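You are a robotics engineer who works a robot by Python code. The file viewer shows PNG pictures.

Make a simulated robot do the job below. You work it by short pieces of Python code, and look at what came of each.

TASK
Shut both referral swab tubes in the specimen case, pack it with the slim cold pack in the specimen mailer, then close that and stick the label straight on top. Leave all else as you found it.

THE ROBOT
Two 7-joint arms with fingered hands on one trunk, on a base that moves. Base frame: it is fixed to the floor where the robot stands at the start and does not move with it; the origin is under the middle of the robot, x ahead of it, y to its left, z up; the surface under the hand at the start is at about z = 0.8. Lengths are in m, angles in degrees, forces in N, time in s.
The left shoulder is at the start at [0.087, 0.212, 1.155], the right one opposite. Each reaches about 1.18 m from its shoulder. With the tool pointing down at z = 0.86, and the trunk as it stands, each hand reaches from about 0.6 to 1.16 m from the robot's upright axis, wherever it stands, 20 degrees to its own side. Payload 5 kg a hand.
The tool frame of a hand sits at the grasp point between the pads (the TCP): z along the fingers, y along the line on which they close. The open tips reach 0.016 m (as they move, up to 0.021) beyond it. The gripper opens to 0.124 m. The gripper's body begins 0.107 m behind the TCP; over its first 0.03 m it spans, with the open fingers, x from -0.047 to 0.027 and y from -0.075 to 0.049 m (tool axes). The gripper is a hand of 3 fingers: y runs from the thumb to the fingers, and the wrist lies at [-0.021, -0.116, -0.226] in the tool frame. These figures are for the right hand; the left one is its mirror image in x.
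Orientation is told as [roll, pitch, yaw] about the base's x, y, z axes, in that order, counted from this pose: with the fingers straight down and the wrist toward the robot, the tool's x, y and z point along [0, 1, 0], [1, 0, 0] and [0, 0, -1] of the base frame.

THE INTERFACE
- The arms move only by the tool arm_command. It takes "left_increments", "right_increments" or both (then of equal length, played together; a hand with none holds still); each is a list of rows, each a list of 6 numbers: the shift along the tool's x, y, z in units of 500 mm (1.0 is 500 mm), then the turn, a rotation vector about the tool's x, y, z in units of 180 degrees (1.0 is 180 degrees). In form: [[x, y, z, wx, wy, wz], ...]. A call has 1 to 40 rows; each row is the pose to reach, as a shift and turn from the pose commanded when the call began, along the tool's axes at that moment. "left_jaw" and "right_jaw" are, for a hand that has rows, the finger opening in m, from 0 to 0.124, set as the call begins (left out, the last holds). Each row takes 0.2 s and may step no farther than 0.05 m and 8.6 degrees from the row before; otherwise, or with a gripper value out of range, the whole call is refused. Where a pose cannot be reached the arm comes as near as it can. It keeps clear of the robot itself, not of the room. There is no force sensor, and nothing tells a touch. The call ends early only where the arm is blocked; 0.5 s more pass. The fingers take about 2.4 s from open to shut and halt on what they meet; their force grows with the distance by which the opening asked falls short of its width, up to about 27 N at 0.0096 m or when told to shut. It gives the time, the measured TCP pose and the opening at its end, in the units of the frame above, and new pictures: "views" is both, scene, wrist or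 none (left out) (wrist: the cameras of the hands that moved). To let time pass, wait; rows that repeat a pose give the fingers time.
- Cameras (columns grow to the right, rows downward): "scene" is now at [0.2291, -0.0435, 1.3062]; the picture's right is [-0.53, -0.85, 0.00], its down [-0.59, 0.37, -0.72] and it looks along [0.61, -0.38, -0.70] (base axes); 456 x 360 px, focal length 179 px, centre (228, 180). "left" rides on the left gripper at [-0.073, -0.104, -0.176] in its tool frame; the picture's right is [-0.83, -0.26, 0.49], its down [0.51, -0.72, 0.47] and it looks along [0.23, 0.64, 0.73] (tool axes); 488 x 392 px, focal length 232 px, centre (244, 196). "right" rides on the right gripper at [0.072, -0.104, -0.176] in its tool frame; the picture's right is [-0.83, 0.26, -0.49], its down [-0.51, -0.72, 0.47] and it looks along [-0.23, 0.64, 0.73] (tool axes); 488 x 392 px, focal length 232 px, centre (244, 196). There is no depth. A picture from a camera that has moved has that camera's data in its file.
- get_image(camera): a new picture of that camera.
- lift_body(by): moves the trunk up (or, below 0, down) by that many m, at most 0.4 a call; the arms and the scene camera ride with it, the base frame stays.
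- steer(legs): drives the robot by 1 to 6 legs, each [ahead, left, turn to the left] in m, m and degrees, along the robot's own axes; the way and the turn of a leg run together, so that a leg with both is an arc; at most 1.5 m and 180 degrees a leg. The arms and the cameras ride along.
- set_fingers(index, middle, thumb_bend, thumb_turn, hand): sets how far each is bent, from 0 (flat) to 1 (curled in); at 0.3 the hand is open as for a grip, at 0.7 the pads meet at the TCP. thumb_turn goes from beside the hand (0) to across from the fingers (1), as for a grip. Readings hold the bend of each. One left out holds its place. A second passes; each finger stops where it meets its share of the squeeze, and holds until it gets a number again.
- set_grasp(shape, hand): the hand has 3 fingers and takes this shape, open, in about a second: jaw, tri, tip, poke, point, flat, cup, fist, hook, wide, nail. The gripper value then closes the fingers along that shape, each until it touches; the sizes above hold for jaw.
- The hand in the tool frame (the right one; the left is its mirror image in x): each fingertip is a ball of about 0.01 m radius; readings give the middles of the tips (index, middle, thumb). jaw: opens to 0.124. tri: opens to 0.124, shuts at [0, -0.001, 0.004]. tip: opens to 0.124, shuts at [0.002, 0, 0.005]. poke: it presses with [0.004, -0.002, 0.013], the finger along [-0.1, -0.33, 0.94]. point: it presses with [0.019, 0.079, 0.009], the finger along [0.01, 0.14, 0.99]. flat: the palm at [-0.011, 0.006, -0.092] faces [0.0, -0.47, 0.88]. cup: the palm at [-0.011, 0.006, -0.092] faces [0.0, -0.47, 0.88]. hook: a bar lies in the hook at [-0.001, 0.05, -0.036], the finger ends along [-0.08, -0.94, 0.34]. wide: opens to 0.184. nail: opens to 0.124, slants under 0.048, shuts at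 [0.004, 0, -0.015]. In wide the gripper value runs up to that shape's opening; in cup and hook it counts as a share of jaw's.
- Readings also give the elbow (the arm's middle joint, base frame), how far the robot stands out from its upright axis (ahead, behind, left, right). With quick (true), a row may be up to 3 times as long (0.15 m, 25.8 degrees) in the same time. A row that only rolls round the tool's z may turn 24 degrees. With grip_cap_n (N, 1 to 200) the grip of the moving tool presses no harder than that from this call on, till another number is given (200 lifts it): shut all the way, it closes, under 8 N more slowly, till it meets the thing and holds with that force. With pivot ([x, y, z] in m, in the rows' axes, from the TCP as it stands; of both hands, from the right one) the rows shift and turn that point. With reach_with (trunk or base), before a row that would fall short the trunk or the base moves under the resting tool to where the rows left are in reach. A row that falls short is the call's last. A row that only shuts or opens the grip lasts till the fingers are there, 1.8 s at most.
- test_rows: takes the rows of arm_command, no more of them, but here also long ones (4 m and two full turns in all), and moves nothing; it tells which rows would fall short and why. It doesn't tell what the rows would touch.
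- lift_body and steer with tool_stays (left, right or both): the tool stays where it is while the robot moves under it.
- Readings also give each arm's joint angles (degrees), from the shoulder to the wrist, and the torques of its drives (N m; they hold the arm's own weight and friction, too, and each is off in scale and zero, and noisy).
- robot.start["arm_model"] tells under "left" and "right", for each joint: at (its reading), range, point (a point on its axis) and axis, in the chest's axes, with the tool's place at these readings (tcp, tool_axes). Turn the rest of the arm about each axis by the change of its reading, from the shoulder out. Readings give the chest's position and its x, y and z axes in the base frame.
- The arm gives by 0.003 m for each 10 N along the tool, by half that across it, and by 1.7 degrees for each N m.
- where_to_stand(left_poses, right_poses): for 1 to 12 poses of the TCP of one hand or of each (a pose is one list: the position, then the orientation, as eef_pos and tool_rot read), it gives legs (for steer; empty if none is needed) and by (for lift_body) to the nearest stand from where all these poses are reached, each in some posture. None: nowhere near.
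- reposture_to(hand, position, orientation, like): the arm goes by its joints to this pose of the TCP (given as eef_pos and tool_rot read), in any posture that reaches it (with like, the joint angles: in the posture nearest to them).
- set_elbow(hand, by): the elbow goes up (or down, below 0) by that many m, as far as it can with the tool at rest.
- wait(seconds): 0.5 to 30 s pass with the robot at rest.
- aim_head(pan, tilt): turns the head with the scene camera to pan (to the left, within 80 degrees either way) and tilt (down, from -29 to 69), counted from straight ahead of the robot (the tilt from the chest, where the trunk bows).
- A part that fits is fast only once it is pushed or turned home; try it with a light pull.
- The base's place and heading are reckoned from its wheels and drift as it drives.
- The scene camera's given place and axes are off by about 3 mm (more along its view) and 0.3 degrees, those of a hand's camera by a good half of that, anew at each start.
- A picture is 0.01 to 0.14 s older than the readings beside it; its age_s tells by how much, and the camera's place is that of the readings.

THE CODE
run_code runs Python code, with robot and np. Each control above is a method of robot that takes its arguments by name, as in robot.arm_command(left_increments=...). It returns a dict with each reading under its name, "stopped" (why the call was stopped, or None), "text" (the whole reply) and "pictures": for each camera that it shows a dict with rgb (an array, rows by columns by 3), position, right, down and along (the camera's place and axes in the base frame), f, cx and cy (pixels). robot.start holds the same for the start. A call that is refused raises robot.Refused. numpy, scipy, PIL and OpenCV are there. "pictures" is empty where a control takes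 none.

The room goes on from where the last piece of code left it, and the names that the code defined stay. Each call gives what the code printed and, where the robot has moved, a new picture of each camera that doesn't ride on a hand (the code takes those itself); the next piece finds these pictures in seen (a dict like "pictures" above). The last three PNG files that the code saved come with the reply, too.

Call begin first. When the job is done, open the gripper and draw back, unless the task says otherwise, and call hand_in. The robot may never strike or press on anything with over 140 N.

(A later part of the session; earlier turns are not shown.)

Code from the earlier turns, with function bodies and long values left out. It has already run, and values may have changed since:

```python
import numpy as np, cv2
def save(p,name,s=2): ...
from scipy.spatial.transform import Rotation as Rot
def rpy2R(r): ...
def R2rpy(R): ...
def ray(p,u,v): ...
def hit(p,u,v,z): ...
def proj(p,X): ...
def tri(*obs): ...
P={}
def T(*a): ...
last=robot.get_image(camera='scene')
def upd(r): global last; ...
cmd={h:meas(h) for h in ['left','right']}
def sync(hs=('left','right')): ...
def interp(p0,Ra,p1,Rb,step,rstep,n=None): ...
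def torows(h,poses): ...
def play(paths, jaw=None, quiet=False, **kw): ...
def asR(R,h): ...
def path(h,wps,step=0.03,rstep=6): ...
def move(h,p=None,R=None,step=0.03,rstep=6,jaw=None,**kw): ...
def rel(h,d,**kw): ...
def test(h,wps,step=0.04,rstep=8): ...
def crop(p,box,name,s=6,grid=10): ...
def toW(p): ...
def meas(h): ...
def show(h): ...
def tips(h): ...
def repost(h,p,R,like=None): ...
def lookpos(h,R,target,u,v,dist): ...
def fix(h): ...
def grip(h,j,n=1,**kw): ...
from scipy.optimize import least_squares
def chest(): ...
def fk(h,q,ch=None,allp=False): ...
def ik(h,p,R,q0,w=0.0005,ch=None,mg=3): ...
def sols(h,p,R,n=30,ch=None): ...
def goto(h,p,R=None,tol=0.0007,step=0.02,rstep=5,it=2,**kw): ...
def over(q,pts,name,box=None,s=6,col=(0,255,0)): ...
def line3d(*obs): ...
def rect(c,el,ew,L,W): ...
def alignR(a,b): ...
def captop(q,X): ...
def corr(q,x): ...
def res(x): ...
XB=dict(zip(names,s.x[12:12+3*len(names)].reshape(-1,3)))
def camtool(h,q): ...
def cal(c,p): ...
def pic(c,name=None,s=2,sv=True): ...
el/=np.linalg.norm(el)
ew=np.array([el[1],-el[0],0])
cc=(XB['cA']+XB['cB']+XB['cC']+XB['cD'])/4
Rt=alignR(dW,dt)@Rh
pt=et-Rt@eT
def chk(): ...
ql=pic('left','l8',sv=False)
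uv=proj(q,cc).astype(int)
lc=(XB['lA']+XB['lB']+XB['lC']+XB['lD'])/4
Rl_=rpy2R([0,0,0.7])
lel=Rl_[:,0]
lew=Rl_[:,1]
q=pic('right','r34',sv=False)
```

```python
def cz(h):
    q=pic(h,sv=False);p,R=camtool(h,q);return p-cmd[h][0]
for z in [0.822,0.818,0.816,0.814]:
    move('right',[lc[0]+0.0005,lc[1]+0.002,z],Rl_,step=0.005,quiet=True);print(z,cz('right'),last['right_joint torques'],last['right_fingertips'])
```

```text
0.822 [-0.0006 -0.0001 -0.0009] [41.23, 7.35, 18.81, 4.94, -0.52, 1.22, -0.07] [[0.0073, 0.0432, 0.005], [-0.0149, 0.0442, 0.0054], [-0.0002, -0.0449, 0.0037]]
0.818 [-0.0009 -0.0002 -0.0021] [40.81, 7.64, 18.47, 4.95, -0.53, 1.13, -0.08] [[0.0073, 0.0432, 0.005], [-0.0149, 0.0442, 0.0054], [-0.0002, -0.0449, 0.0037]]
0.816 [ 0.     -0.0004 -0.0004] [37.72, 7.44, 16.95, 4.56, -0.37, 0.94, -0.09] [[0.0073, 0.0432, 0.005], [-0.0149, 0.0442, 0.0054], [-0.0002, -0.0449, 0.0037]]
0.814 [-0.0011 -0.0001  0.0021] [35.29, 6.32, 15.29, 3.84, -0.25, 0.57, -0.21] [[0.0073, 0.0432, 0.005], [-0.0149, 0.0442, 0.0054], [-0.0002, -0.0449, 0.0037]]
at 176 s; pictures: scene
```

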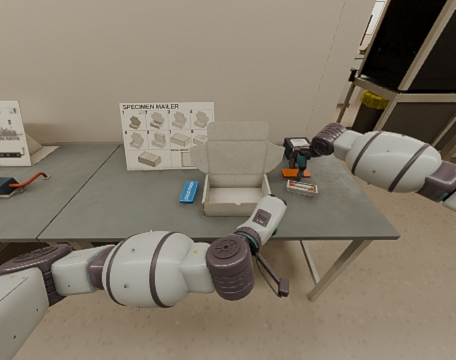

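```python
move('right',[lc[0]+0.0005,lc[1]+0.002,0.8168],Rl_,step=0.005,quiet=True)
grip('right',0.0,4,grip_cap_n=8)
qa=pic('right','r35',sv=False)
rel('right',[0,0,0.012],step=0.003);print(last['right_fingertips'])
q=pic('right','r36',sv=False);ql=pic('left','l9',sv=False)
over(qa,[rect(lc,lel,lew,0.121,0.051)],'c1.png',(160,170,320,330),6);crop(q,(160,170,320,330),'c2.png',6);crop(ql,(235,160,345,235),'c3.png',10)
```

```text
right open 0.0469 jaw [0.56, 0.56, 0.54, 1.0] [[0.0085, 0.0322, 0.0048], [-0.0163, 0.0315, 0.0054], [-0.0002, -0.036, 0.0041]]
right pos [ 0.8972 -0.311   0.8264] rot [0.2 0.2 0.5] open 0.0448 err [-1.  -0.5 -2.4] J [103.2, 50.7, -75.6, 87.2, 54.9, -59.5, 41.4] elb [ 0.4  -0.56  1.07]
[[0.0077, 0.0309, 0.0052], [-0.0154, 0.0313, 0.0053], [-0.0002, -0.036, 0.0041]]
at 179 s; pictures: scene, c1.png, c2.png, c3.png
```

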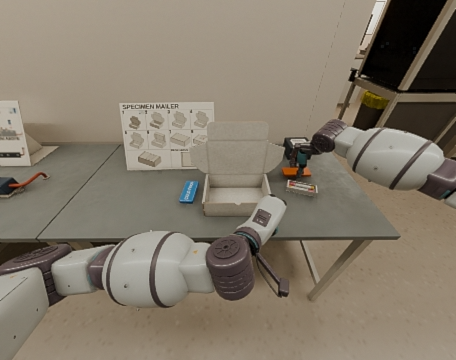

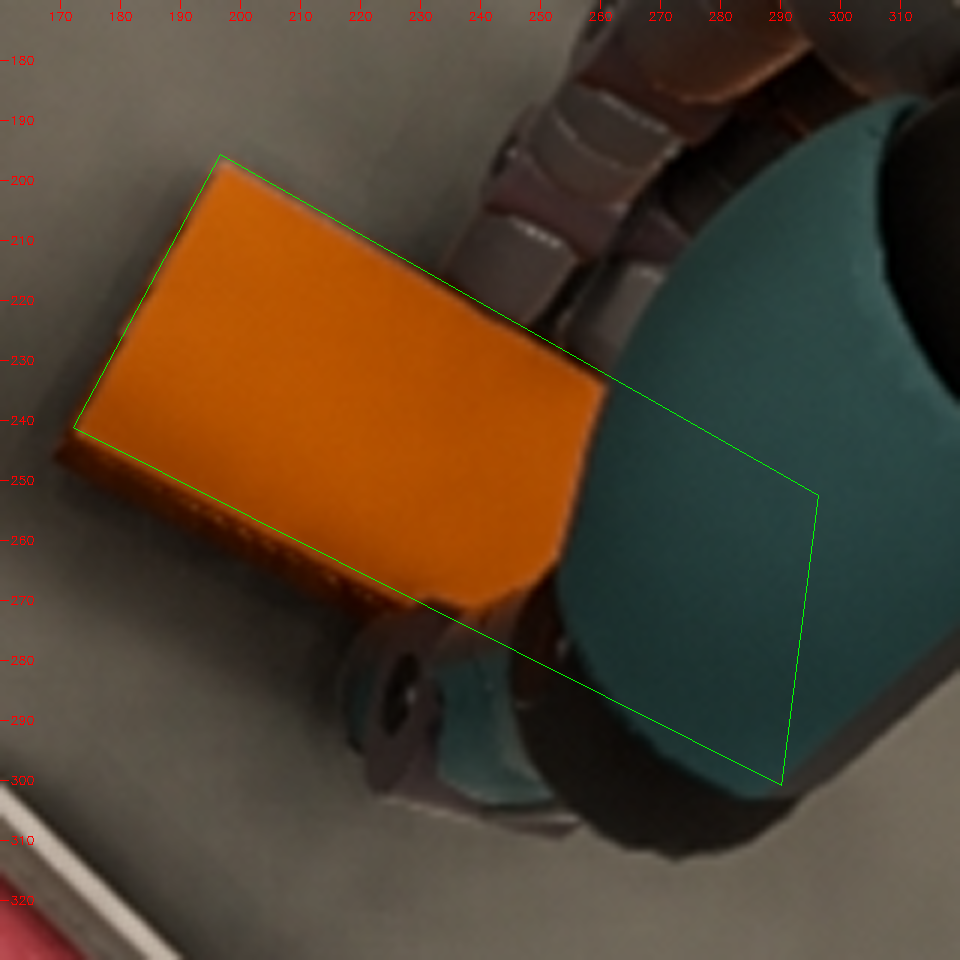

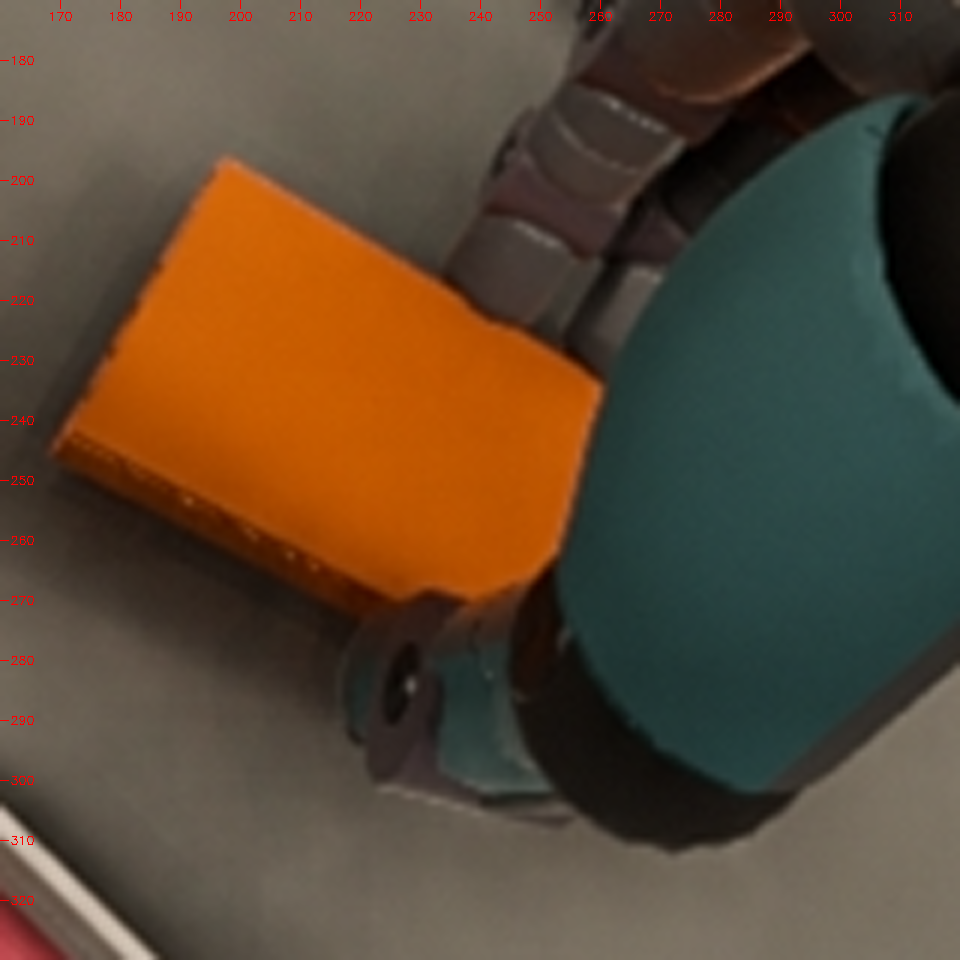

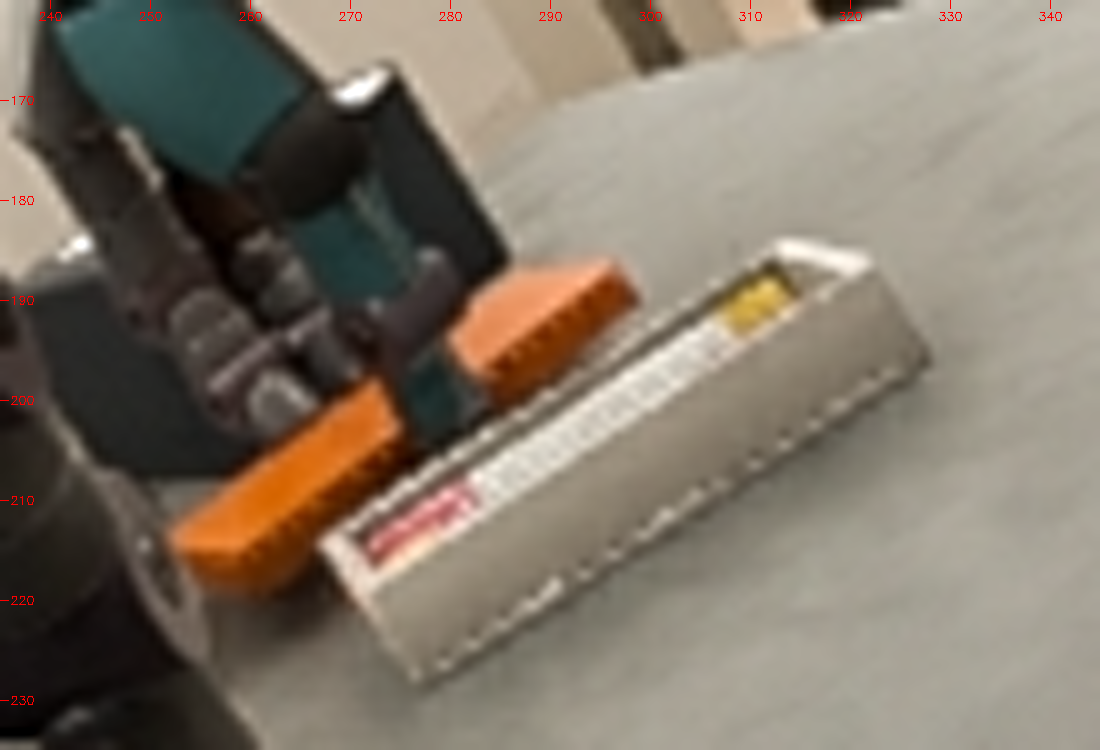

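```python
rel('right',[-0.01,0,0.05],step=0.01)
play({'right':path('right',[([0.80,-0.39,0.92],[20,0,0]),([0.66,-0.36,0.93],[62,0,22])],0.015,3)})
ql=pic('left','l10',2);q=pic('right','r37',sv=False)
uv=proj(ql,meas('right')[0]).astype(int);crop(ql,(uv[0]-60,uv[1]-60,uv[0]+60,uv[1]+60),'c1.png',9)
```

```text
right pos [ 0.8867 -0.3122  0.8759] rot [0.1 0.2 0.4] open 0.0448 err [-1.5 -1.7 -2.9] J [106.5, 52.4, -74.9, 90.2, 57.3, -63.3, 41.1] elb [ 0.4  -0.57  1.09]
right pos [ 0.6594 -0.3619  0.9287] rot [62.   0.3 21.9] open 0.0455 err [-0.6 -1.9 -1.3] J [78.8, 76.8, -56.7, 92.9, 149.3, -56.7, -13.1] elb [ 0.2  -0.67  1.09]
at 186 s; pictures: scene, l10.png, c1.png
```

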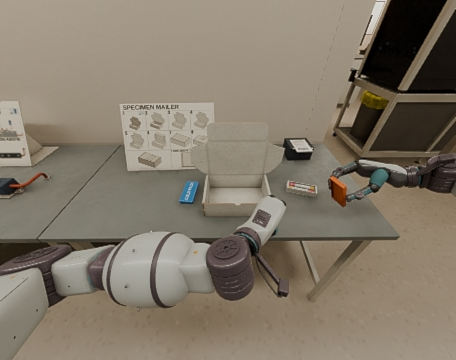

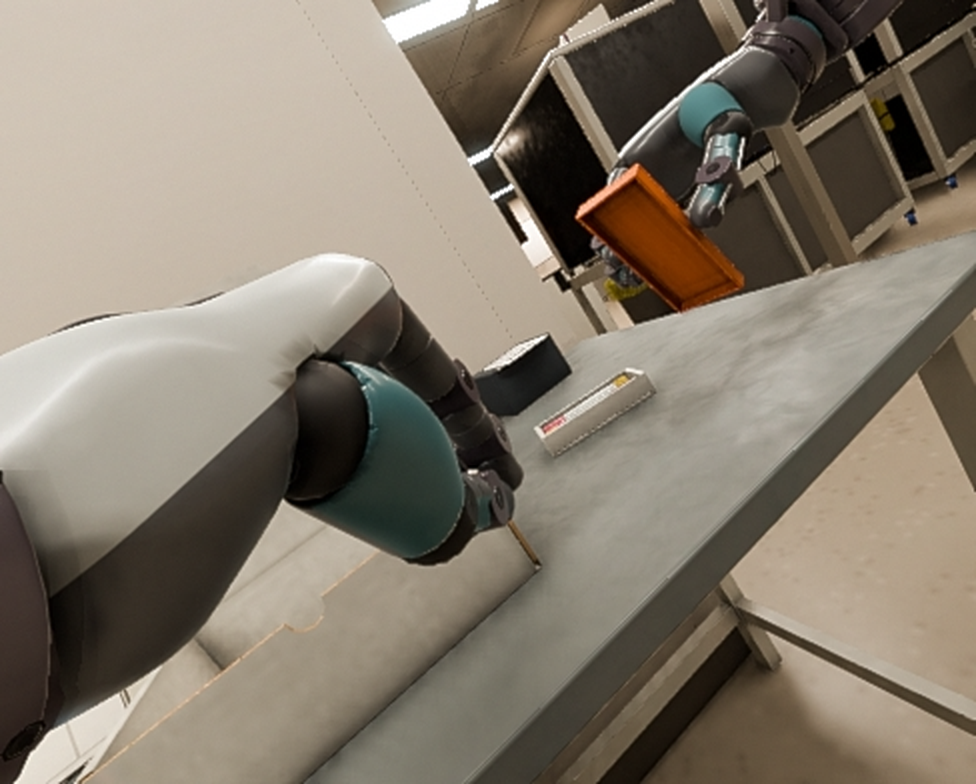

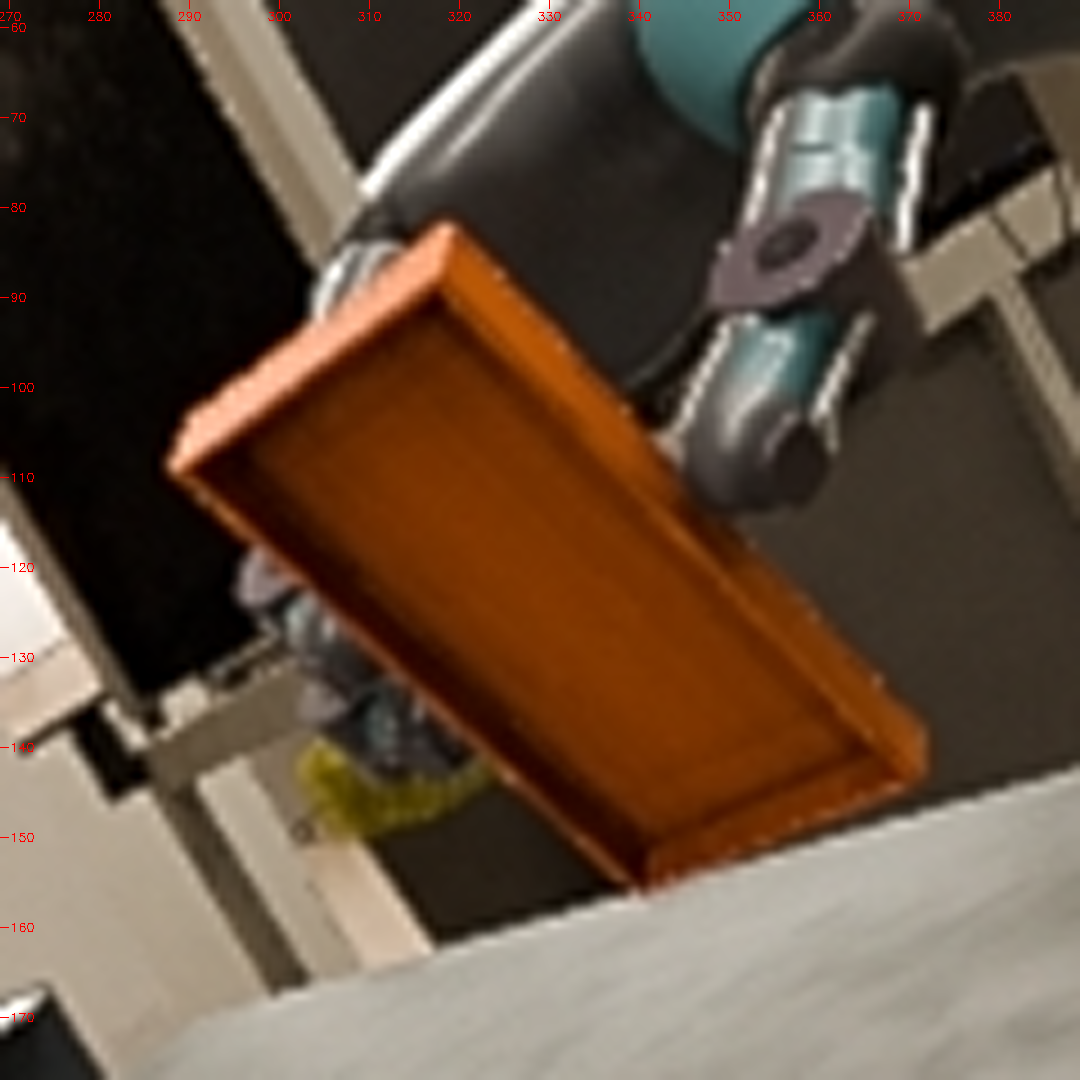

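```python
from scipy.ndimage import map_coordinates, gaussian_filter
def edgepts(q,a,b,chan,sign=0,rng=3,n=25):
    # a,b 3D; returns list of (t,uv)
    im=chan(q['rgb'].astype(float));A,B=proj(q,a),proj(q,b);t=(B-A)/np.linalg.norm(B-A);nr=np.array([t[1],-t[0]]);out=[]
    ss=np.arange(-rng-1,rng+1.01,0.1)
    for f in np.linspace(0,1,n):
        c=proj(q,a+(b-a)*f);prof=0
        for k in (-1,0,1):
            pts=c+t*k+ss[:,None]*nr;prof=prof+map_coordinates(im,[pts[:,1]-.5,pts[:,0]-.5],order=3,prefilter=False,mode='nearest')
        g=np.gradient(prof);g=np.abs(g) if sign==0 else g*sign
        i=np.argmax(g[10:-10])+10;out.append(c+nr*ss[i])
    return np.array(out)
def fitpose(specs,p0,R0_,free,it=3,rng=3,verbose=True):
    # specs: (pic,a_local,b_local,chan,sign)
    p,R=p0.copy(),R0_.copy()
    for k in range(it):
        E=[edgepts(q,p+R@np.array(a),p+R@np.array(b),ch,sg,rng if k==0 else 1.5) for q,a,b,ch,sg in specs]
        def mk(x):
            v=np.zeros(6);v[free]=x;return p+v[:3]/1000,Rot.from_rotvec(np.radians(v[3:])).as_matrix()@R
        def f(x,split=False):
            pp,RR=mk(x);o=[]
            for (q,a,b,_,_),e in zip(specs,E):
                A,B=proj(q,pp+RR@np.array(a)),proj(q,pp+RR@np.array(b));t=(B-A)/np.linalg.norm(B-A);o.append((e-A)@np.array([t[1],-t[0]]))
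            return o if split else np.concatenate(o)
        s_=least_squares(f,np.zeros(len(free)),loss='soft_l1',f_scale=0.3);r_=f(s_.x,True);p,R=mk(s_.x)
    if verbose: print('fit',p,np.round(Rot.from_matrix(R).as_euler('xyz',degrees=True),2),'res',[(round(np.median(x),2),round(np.std(x),2)) for x in r_])
    return p,R
org=lambda im:im[...,0]-im[...,2]
lum=lambda im:im.mean(-1)
def Rzd(a): return Rot.from_euler('z',a,degrees=True).as_matrix()
# object frames: x across (far), y along (left), z up; origin top centre
LW,LL,LH=0.051,0.1212,0.0103;CW,CL,CH=0.0466,0.117,0.022
def boxl(p,R,W,L,H):
    return [[p+R@[a*W/2,b*L/2,z] for a,b in [(1,1),(1,-1),(-1,-1),(-1,1),(1,1)]] for z in (0,-H)]
play({'right':path('right',[([0.74,-0.40,0.92],[20,0,0]),([0.775,-0.37,0.89],[0,0,-16.5])],0.015,3)})
fix('right');q=pic('right','r38',2)
r33=P['r33']
def casespec(q,which='fnlr',fr=(0.05,0.95)):
    w,l=CW/2,CL/2;o=[]
    if 'f' in which:o.append((q,[w,l*.9,0],[w,-l*.9,0],lum,0))
    if 'n' in which:o.append((q,[-w,l*.9,0],[-w,-l*.9,0],lum,0))
    if 'l' in which:o.append((q,[w*.85,l,0],[-w*.85,l,0],lum,0))
    if 'r' in which:o.append((q,[w*.85,-l,0],[-w*.85,-l,0],lum,0))
    return o
cs=np.array([hit(r33,*uv,0.822) for uv in [(100.5,181.5),(62.8,216.3),(164.7,284),(191.3,246.6)]]);print(cs,np.linalg.norm(cs-np.roll(cs,1,0),axis=1))
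e_=(cs[0]+cs[1]-cs[2]-cs[3]);cyaw=-np.degrees(np.arctan2(e_[0],e_[1]));print(cs.mean(0),cyaw)
```

```text
right pos [ 0.7744 -0.3726  0.8886] rot [ -0.2   0.2 -16.4] open 0.0449 err [-0.6 -2.6 -1.4] J [101.6, 64.8, -70.8, 108.7, 49.9, -74.7, 62.1] elb [ 0.31 -0.63  1.1 ]
[[ 0.83   -0.2563  0.822 ]
 [ 0.7856 -0.2423  0.822 ]
 [ 0.7501 -0.3537  0.822 ]
 [ 0.7939 -0.3679  0.822 ]] [0.1173 0.0465 0.117  0.0461]
[ 0.7899 -0.305   0.822 ] -17.79901134209452
at 192 s; pictures: scene, r38.png
```

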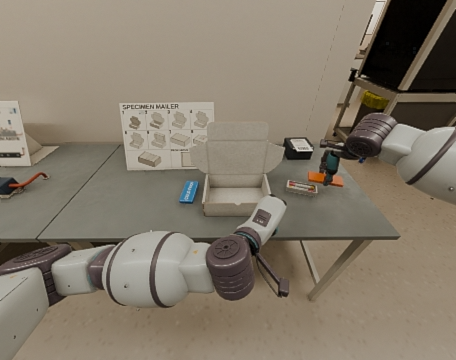

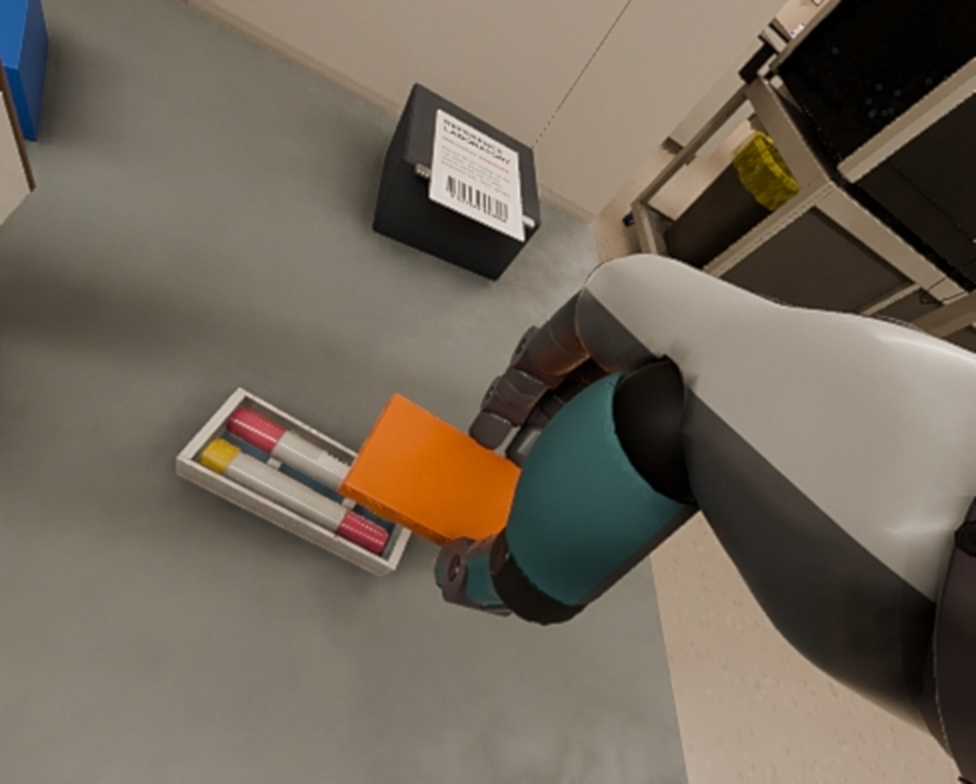

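```python
r38=P['r38'];ql=pic('left','l11',sv=False)
cp,cR=fitpose(casespec(r33),cs.mean(0),Rzd(cyaw),[0,1,5],rng=1.5)
cp2,cR2=fitpose(casespec(r38,'l')+[(r38,[CW/2,0.05,0],[CW/2,-0.01,0],lum,0),(r38,[-CW/2,0.05,0],[-CW/2,-0.05,0],lum,0)],cp,cR,[0,1,5],rng=1.5)
r35=P['r35']
def lidspec(q):
    w,l=LW/2,LL/2
    return [(q,[w,l*.95,0],[w,0.018,0],org,0),(q,[w*.9,l,0],[-w*.3,l,0],org,0),(q,[-w,l*.95,-LH],[-w,0.015,-LH],org,0)]
lp,lR=fitpose(lidspec(r35),lc,Rzd(0.7),[0,1,5])
ph,Rh=camtool('right',r35);lpT,lRT=Rh.T@(lp-ph),Rh.T@lR;print(lpT)
ph,Rh=camtool('right',r38);lp,lR=ph+Rh@lpT,Rh@lRT
pts=boxl(lp,lR,LW,LL,LH)+boxl(cp2,cR2,CW,CL,CH)
over(r38,pts,'c1.png',(80,180,270,300),6);over(ql,pts,'c2.png',(255,135,355,235),11)
```

```text
fit [ 0.7898 -0.305   0.822 ] [  0.     0.   -17.76] res [(np.float64(0.09), np.float64(0.05)), (np.float64(-0.11), np.float64(0.04)), (np.float64(0.0), np.float64(0.05)), (np.float64(0.0), np.float64(0.05))]
fit [ 0.7905 -0.3064  0.822 ] [  0.     0.   -16.67] res [(np.float64(0.01), np.float64(0.23)), (np.float64(-1.1), np.float64(0.25)), (np.float64(0.7), np.float64(0.5))]
fit [ 0.9001 -0.3128  0.8104] [ 0.    0.   -0.15] res [(np.float64(-1.51), np.float64(0.01)), (np.float64(-0.02), np.float64(0.1)), (np.float64(0.3), np.float64(0.1))]
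[-0.0036  0.0032  0.0063]
at 192 s; pictures: c1.png, c2.png
```

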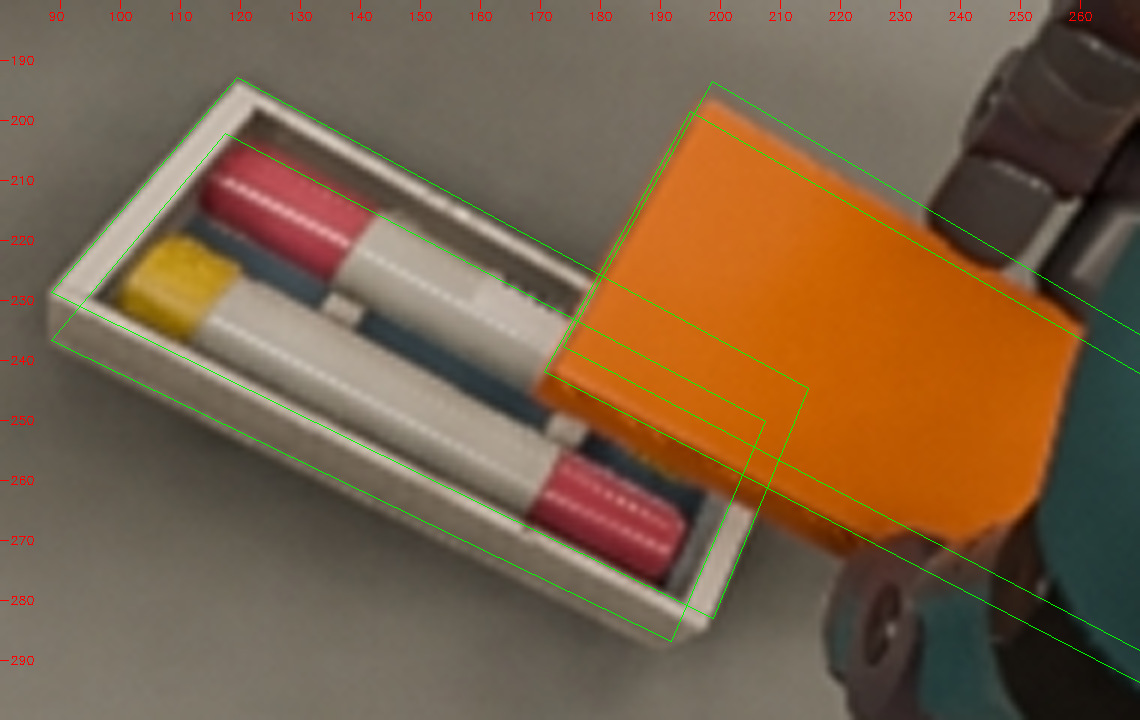

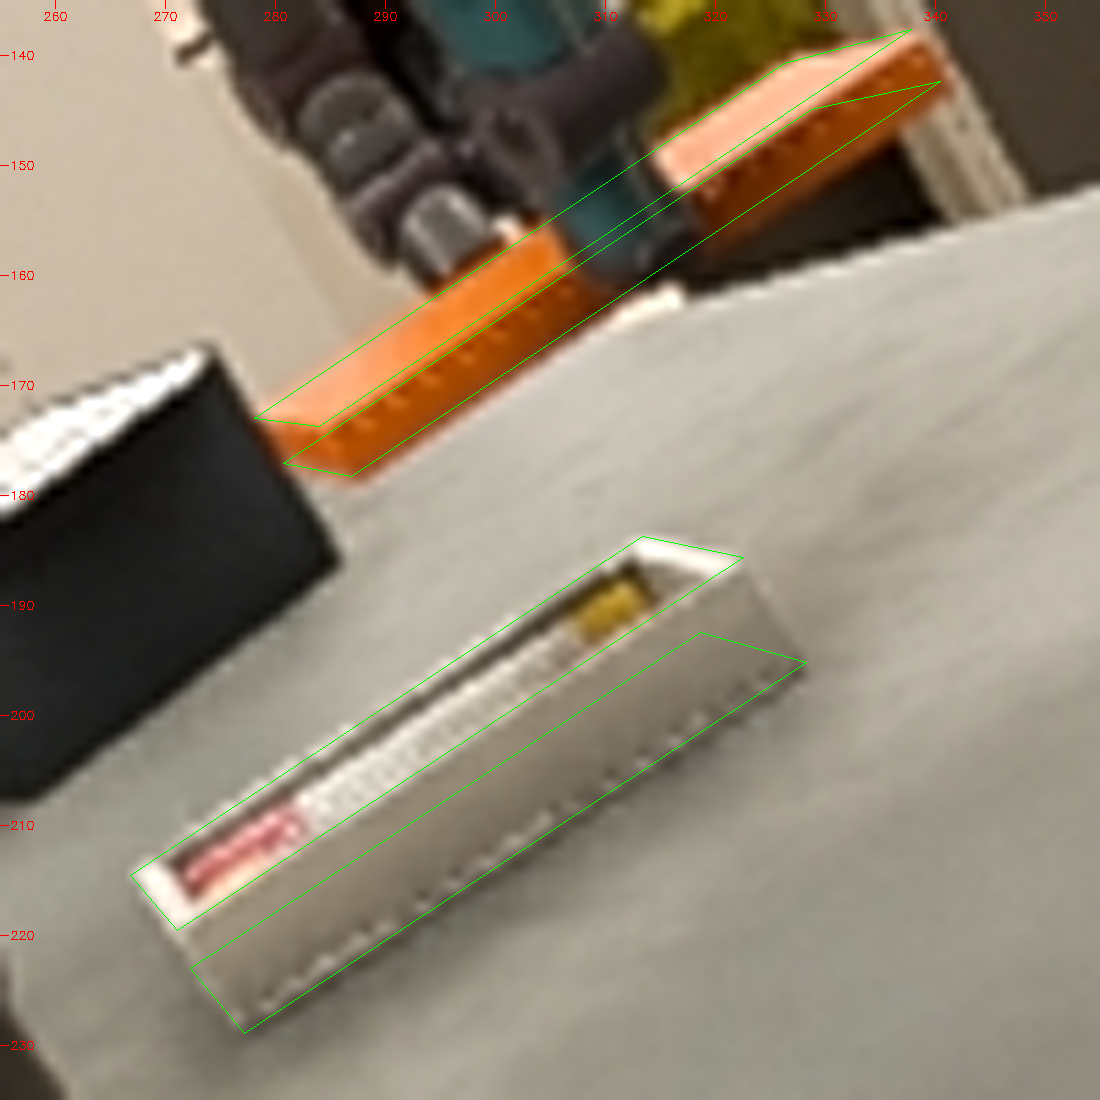

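```python
l11=P['l11'];ph35,Rh35=camtool('right',r35)
lpT,lRT=Rh35.T@(lc-[0.0005,0,0]-ph35),Rh35.T@Rzd(0.6)
ph,Rh=camtool('right',r38);lp,lR=ph+Rh@lpT,Rh@lRT
LW=0.0506
blue=lambda im:im[...,2]
sat=lambda im:(im[...,0]-im[...,2])/(im.sum(-1)+30)
def lidspec(q,ql):
    w,l=LW/2,LL/2
    o=[(q,[w,l*.95,0],[w,0.02,0],sat,0),(q,[w*.9,l,0],[-w*.3,l,0],sat,0),(q,[-w,l*.95,-LH],[-w,0.017,-LH],sat,0)]
    if ql is not None: o+=[(ql,[-w,l*.95,-LH],[-w,0.017,-LH],sat,0),(ql,[-w,-l*.95,-LH],[-w,-0.017,-LH],sat,0),(ql,[w,l*.95,0],[w,0.03,0],sat,0),(ql,[w*.9,l,-LH],[-w*.9,l,-LH],sat,0),(ql,[-w,-l,-0.002],[-w,-l,-LH+.002],sat,0)]
    return o
lp2,lR2=fitpose(lidspec(r38,l11),lp,lR,[0,1,2,3,4,5],rng=1.5);print(lp,Rot.from_matrix(lR).as_euler('xyz',degrees=True))
w,l=CW/2,CL/2
cp2,cR2=fitpose([(r38,[w*.85,l,0],[-w*.85,l,0],lum,-1),(r38,[w,0.05,0],[w,-0.01,0],lum,-1),(r38,[-w,0.05,0],[-w,-0.05,0],lum,1)],cp,cR,[0,1,5],rng=1.5)
cp3,cR3=fitpose([(r38,[w*.85,l,0],[-w*.85,l,0],lum,1),(r38,[w,0.05,0],[w,-0.01,0],lum,-1),(r38,[-w,0.05,0],[-w,-0.05,0],lum,1)],cp,cR,[0,1,5],rng=1.5)
pts=boxl(lp2,lR2,LW,LL,LH)+boxl(cp3,cR3,CW,CL,CH)
over(r38,pts,'c1.png',(80,180,270,300),6);over(l11,pts,'c2.png',(255,135,355,235),11)
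```

```text
fit [ 0.7733 -0.3738  0.8807] [  1.22  -0.16 -16.25] res [(np.float64(-0.08), np.float64(0.15)), (np.float64(0.09), np.float64(0.23)), (np.float64(0.13), np.float64(0.54)), (np.float64(-0.05), np.float64(0.22)), (np.float64(0.97), np.float64(0.95)), (np.float64(0.06), np.float64(0.65)), (np.float64(0.26), np.float64(0.11)), (np.float64(-0.23), np.float64(0.03))]
[ 0.7742 -0.3741  0.8815] [ -0.4365   0.3351 -16.0905]
fit [ 0.7897 -0.3038  0.822 ] [  0.     0.   -17.56] res [(np.float64(-0.01), np.float64(0.51)), (np.float64(0.0), np.float64(0.04)), (np.float64(0.0), np.float64(0.08))]
fit [ 0.7891 -0.3059  0.822 ] [  0.     0.   -17.64] res [(np.float64(-0.0), np.float64(0.05)), (np.float64(-0.0), np.float64(0.04)), (np.float64(0.0), np.float64(0.05))]
at 192 s; pictures: c1.png, c2.png
```

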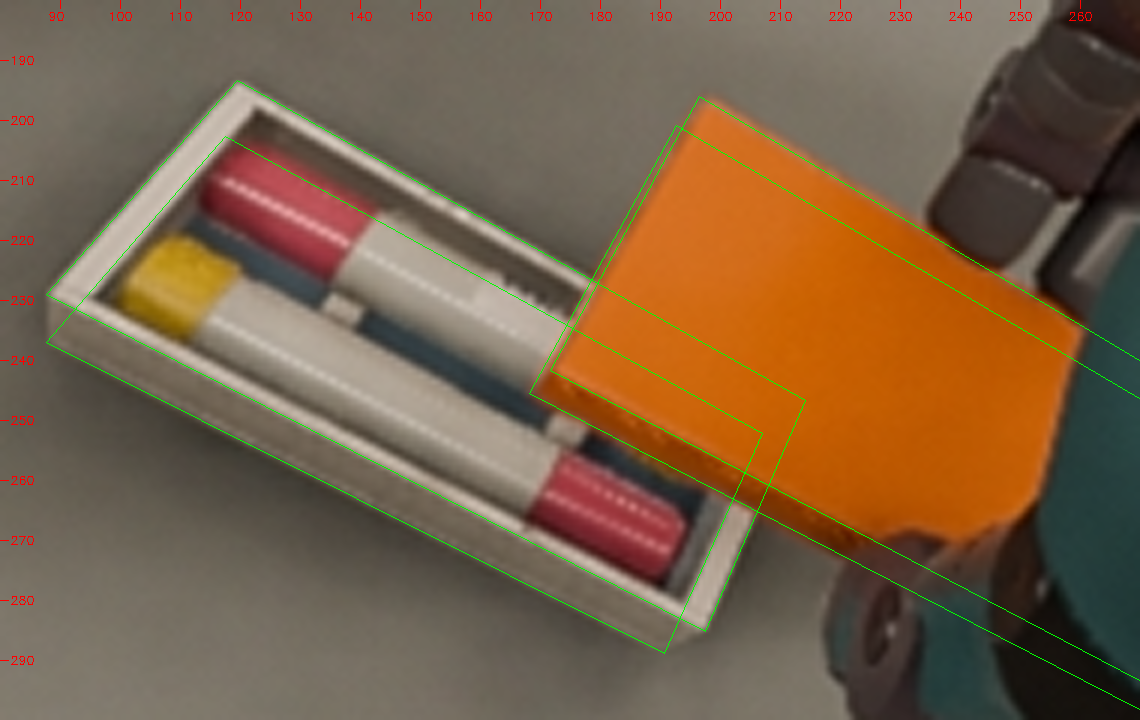

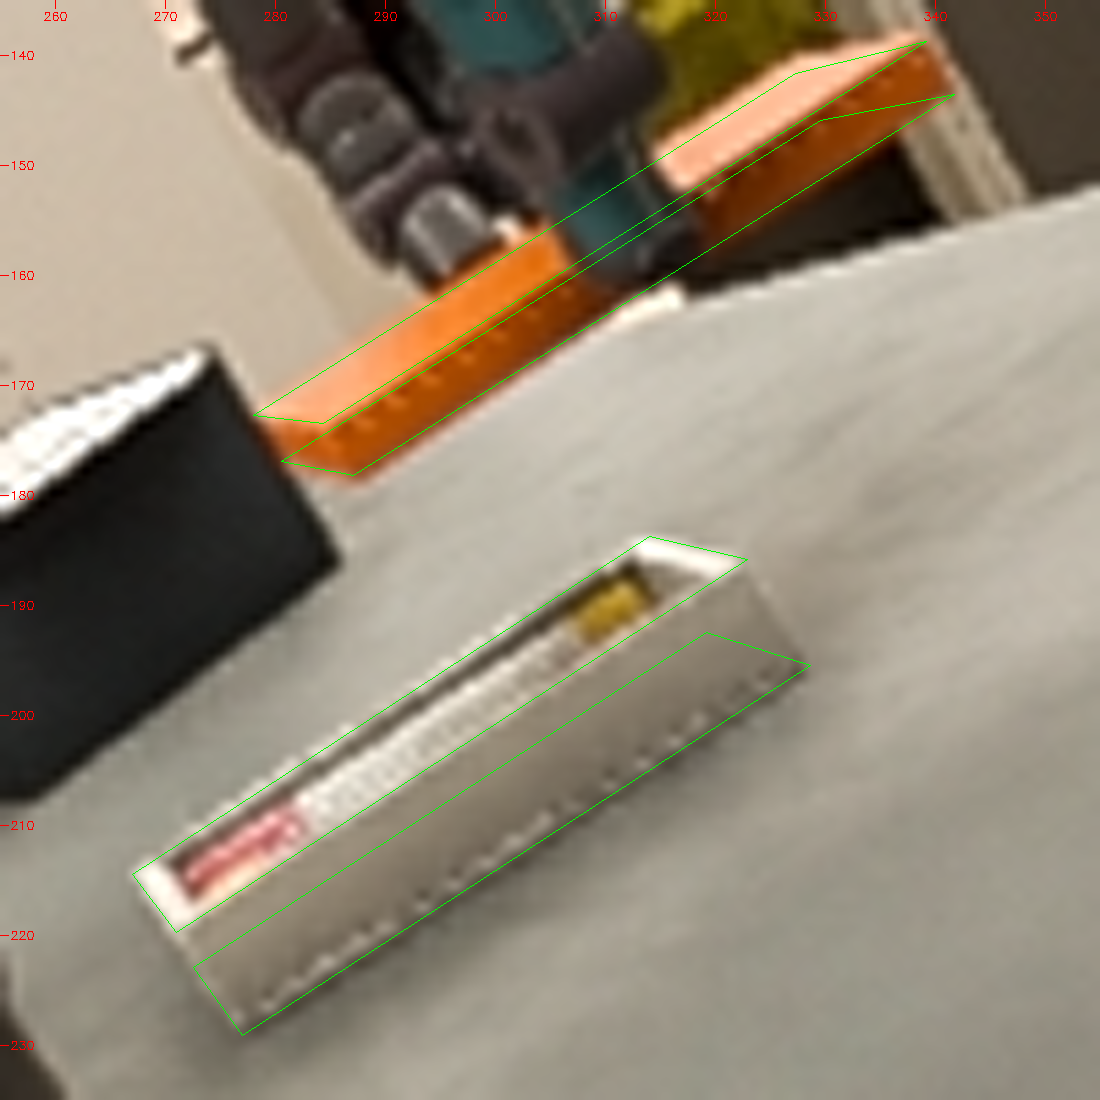

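```python
ph,Rh=camtool('right',r38)
lp=np.array([0.7738,-0.3738,0.881]);lR=Rot.from_euler('xyz',[0.3,0,-16.2],degrees=True).as_matrix()
lpT,lRT=Rh.T@(lp-ph),Rh.T@lR
cp=np.array([0.7893,-0.3055,0.822]);cR=Rzd(-17.7)
K=np.array([-LW/2+0.0016,LL/2-0.0016,-LH]);Kc=np.array([-CW/2,CL/2,0])
def lidpose(dx,dy,dz,f):
    Rl=cR@Rot.from_euler('xy',[-2.5*f,-6*f],degrees=True).as_matrix()
    pl=cp+cR@(Kc+np.array([dx,dy,dz])/1000)-Rl@K
    Rt=Rl@lRT.T;return pl-Rt@lpT,Rt
def lchk(n=''):
    q=pic('right','rr'+n,sv=False);ql=pic('left','ll'+n,sv=False);ph,Rh=camtool('right',q);print(ph-cmd['right'][0],last['right_joint torques'],last['right_fingertips'])
    pts=boxl(ph+Rh@lpT,Rh@lRT,LW,LL,LH)[1:]+boxl(cp,cR,CW,CL,CH)[1:]
    over(q,pts,'c1.png',(150,185,270,295),9);over(ql,pts,'c2.png',(255,165,340,235),13);return q,ql
move('right',lidpose(-2,2,25,1)[0],lidpose(-2,2,25,1)[1],step=0.012,rstep=3)
goto('right',*lidpose(-2,2,4,1),step=0.005)
q,ql=lchk('a')
```

```text
right pos [ 0.7887 -0.3001  0.8711] rot [ -2.7  -6.  -17.8] open 0.0449 err [ 1.2 -0.9  2.2] J [101.0, 57.4, -73.5, 111.7, 37.5, -80.7, 72.0] elb [ 0.36 -0.6   1.07]
right pos [ 0.7876 -0.3018  0.8477] rot [ -3.1  -6.1 -17.7] open 0.0449 err [ 0.1 -2.6 -0.2] J [99.0, 57.4, -74.0, 111.4, 35.4, -79.6, 72.7] elb [ 0.36 -0.6   1.06]
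[ 0.0004 -0.0007 -0.0012] [33.85, 8.16, 18.38, 5.19, -1.32, 0.64, -0.07] [[0.0077, 0.0309, 0.0052], [-0.0148, 0.0311, 0.0042], [0.0004, -0.036, 0.0046]]
at 196 s; pictures: scene, c1.png, c2.png
```

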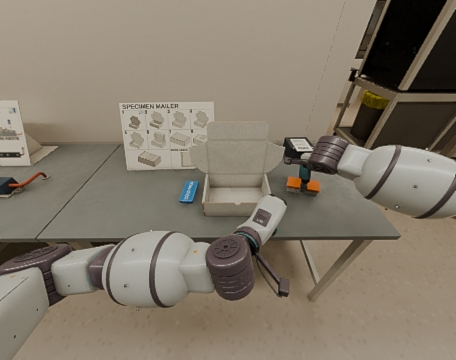

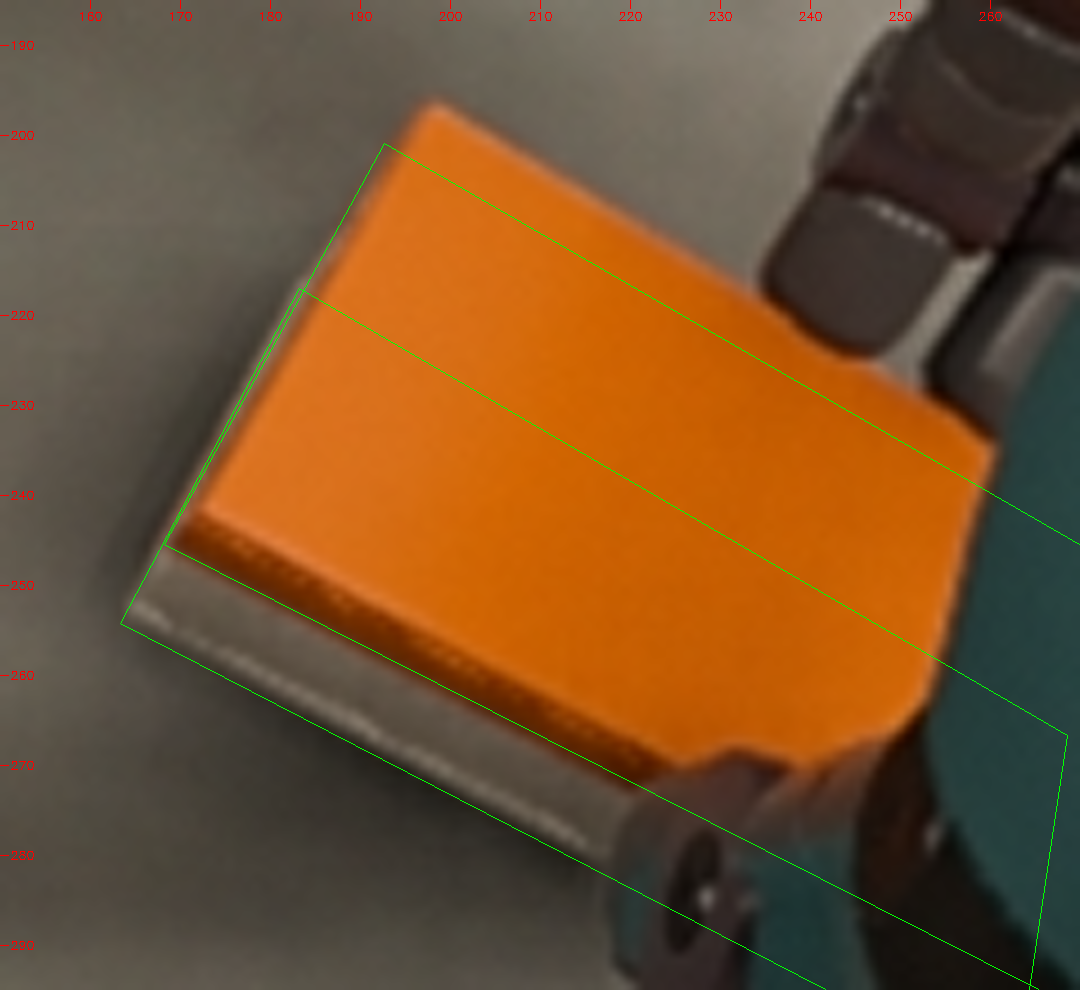

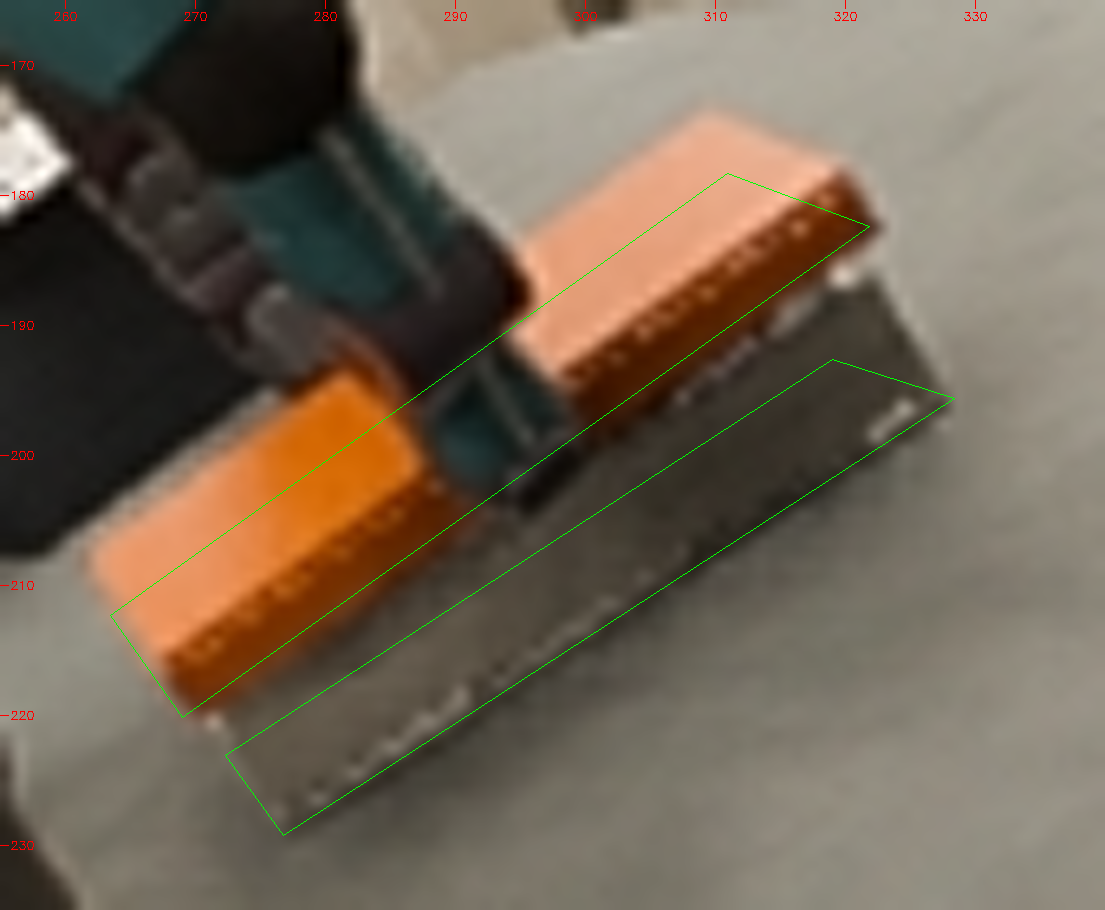

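```python
lpT=lpT+lRT@np.array([-0.0003,-0.0013,-0.0003])
move('right',*lidpose(-2,2.2,3,1),step=0.002,quiet=True);print(last['right_joint torques'])
move('right',*lidpose(-2,2.2,-2.5,1),step=0.002,quiet=True);print(last['right_joint torques'])
move('right',*lidpose(1.3,-1.3,-2.5,1),step=0.0015,quiet=True)
q,ql=lchk('b')
```

```text
[34.16, 8.59, 18.24, 4.95, -1.27, 0.67, -0.12]
[34.37, 7.96, 18.35, 4.9, -1.3, 0.65, -0.04]
[-0.0018 -0.0003 -0.0016] [33.93, 8.85, 18.41, 4.88, -1.17, 0.64, -0.11] [[0.0093, 0.0311, 0.0054], [-0.0158, 0.0305, 0.0047], [0.0004, -0.036, 0.0046]]
at 199 s; pictures: scene, c1.png, c2.png
```

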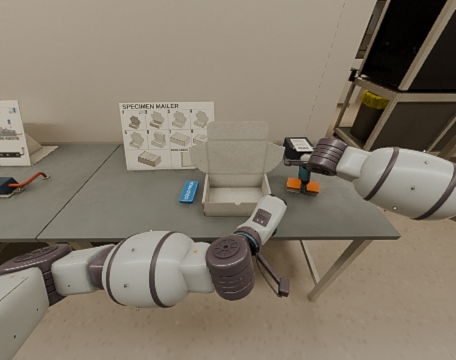

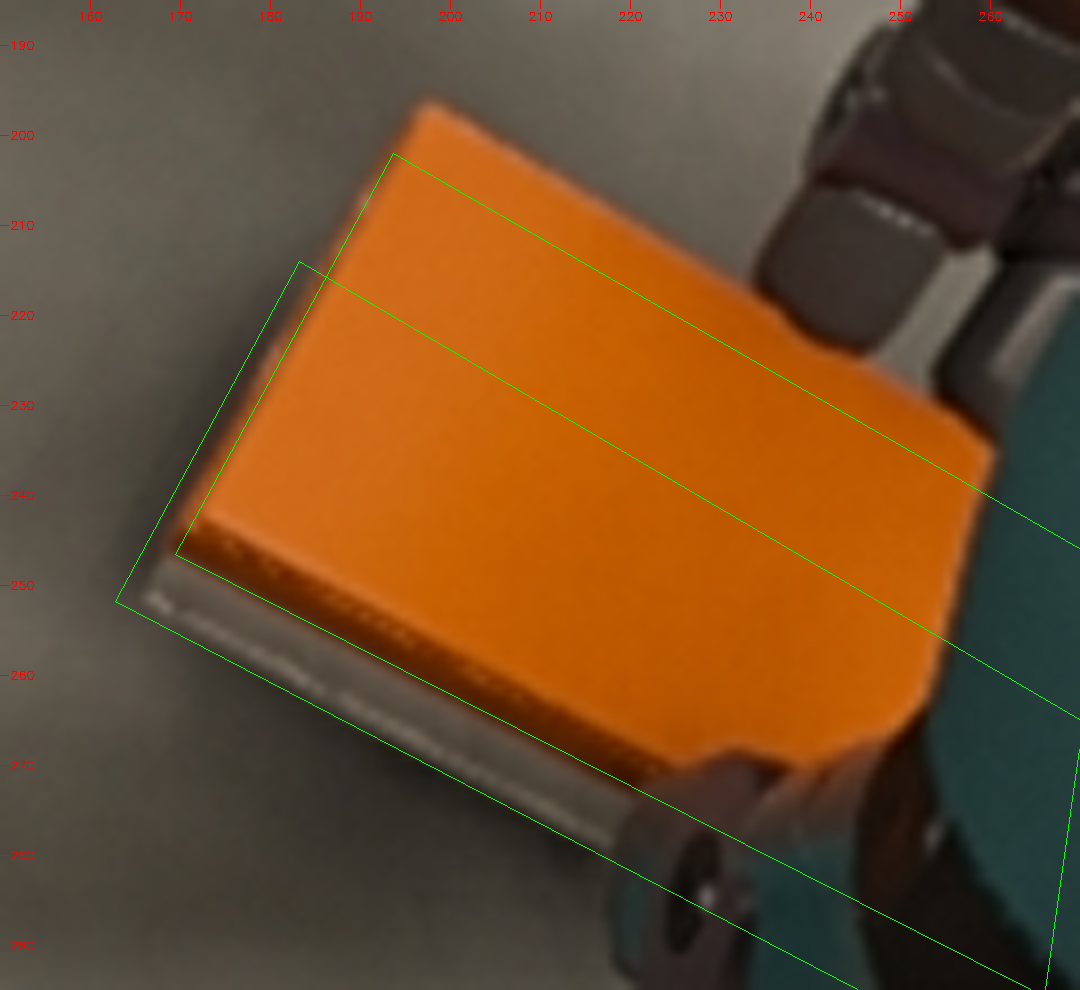

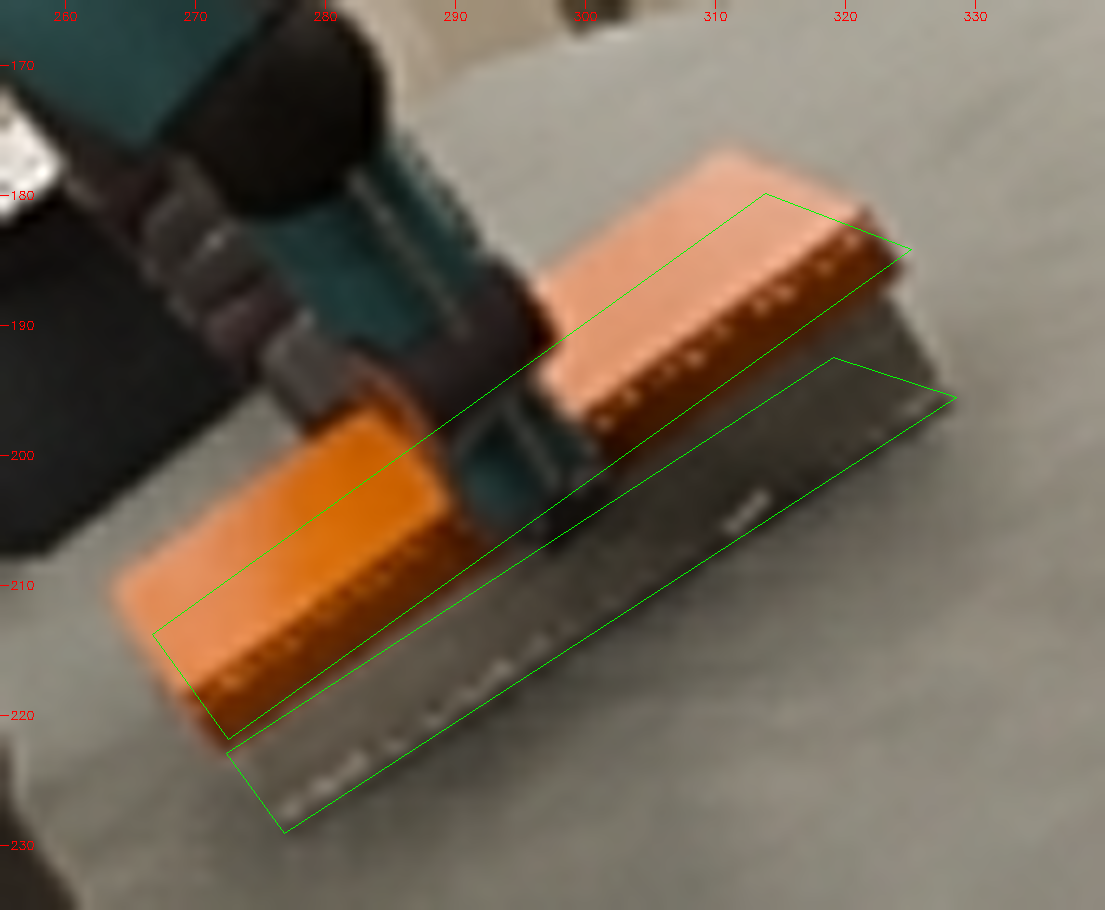

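```python
move('right',*lidpose(2.8,-2,-2.3,1),step=0.0015,quiet=True)
move('right',*lidpose(2.7,-1.9,-2.3,0.5),step=0.001,rstep=1,quiet=True);print(last['right_joint torques'])
move('right',*lidpose(2.7,-1.9,-2.3,0),step=0.001,rstep=1,quiet=True);print(last['right_joint torques'])
q,ql=lchk('c')
```

```text
[35.19, 7.95, 18.62, 4.77, -1.01, 0.55, -0.12]
[35.77, 8.88, 18.43, 5.12, -0.98, 0.62, -0.07]
[ 0.0005  0.0009 -0.002 ] [35.77, 8.88, 18.43, 5.12, -0.98, 0.62, -0.07] [[0.0093, 0.0311, 0.0054], [-0.0158, 0.0305, 0.0047], [0.0004, -0.036, 0.0046]]
at 202 s; pictures: scene, c1.png, c2.png
```

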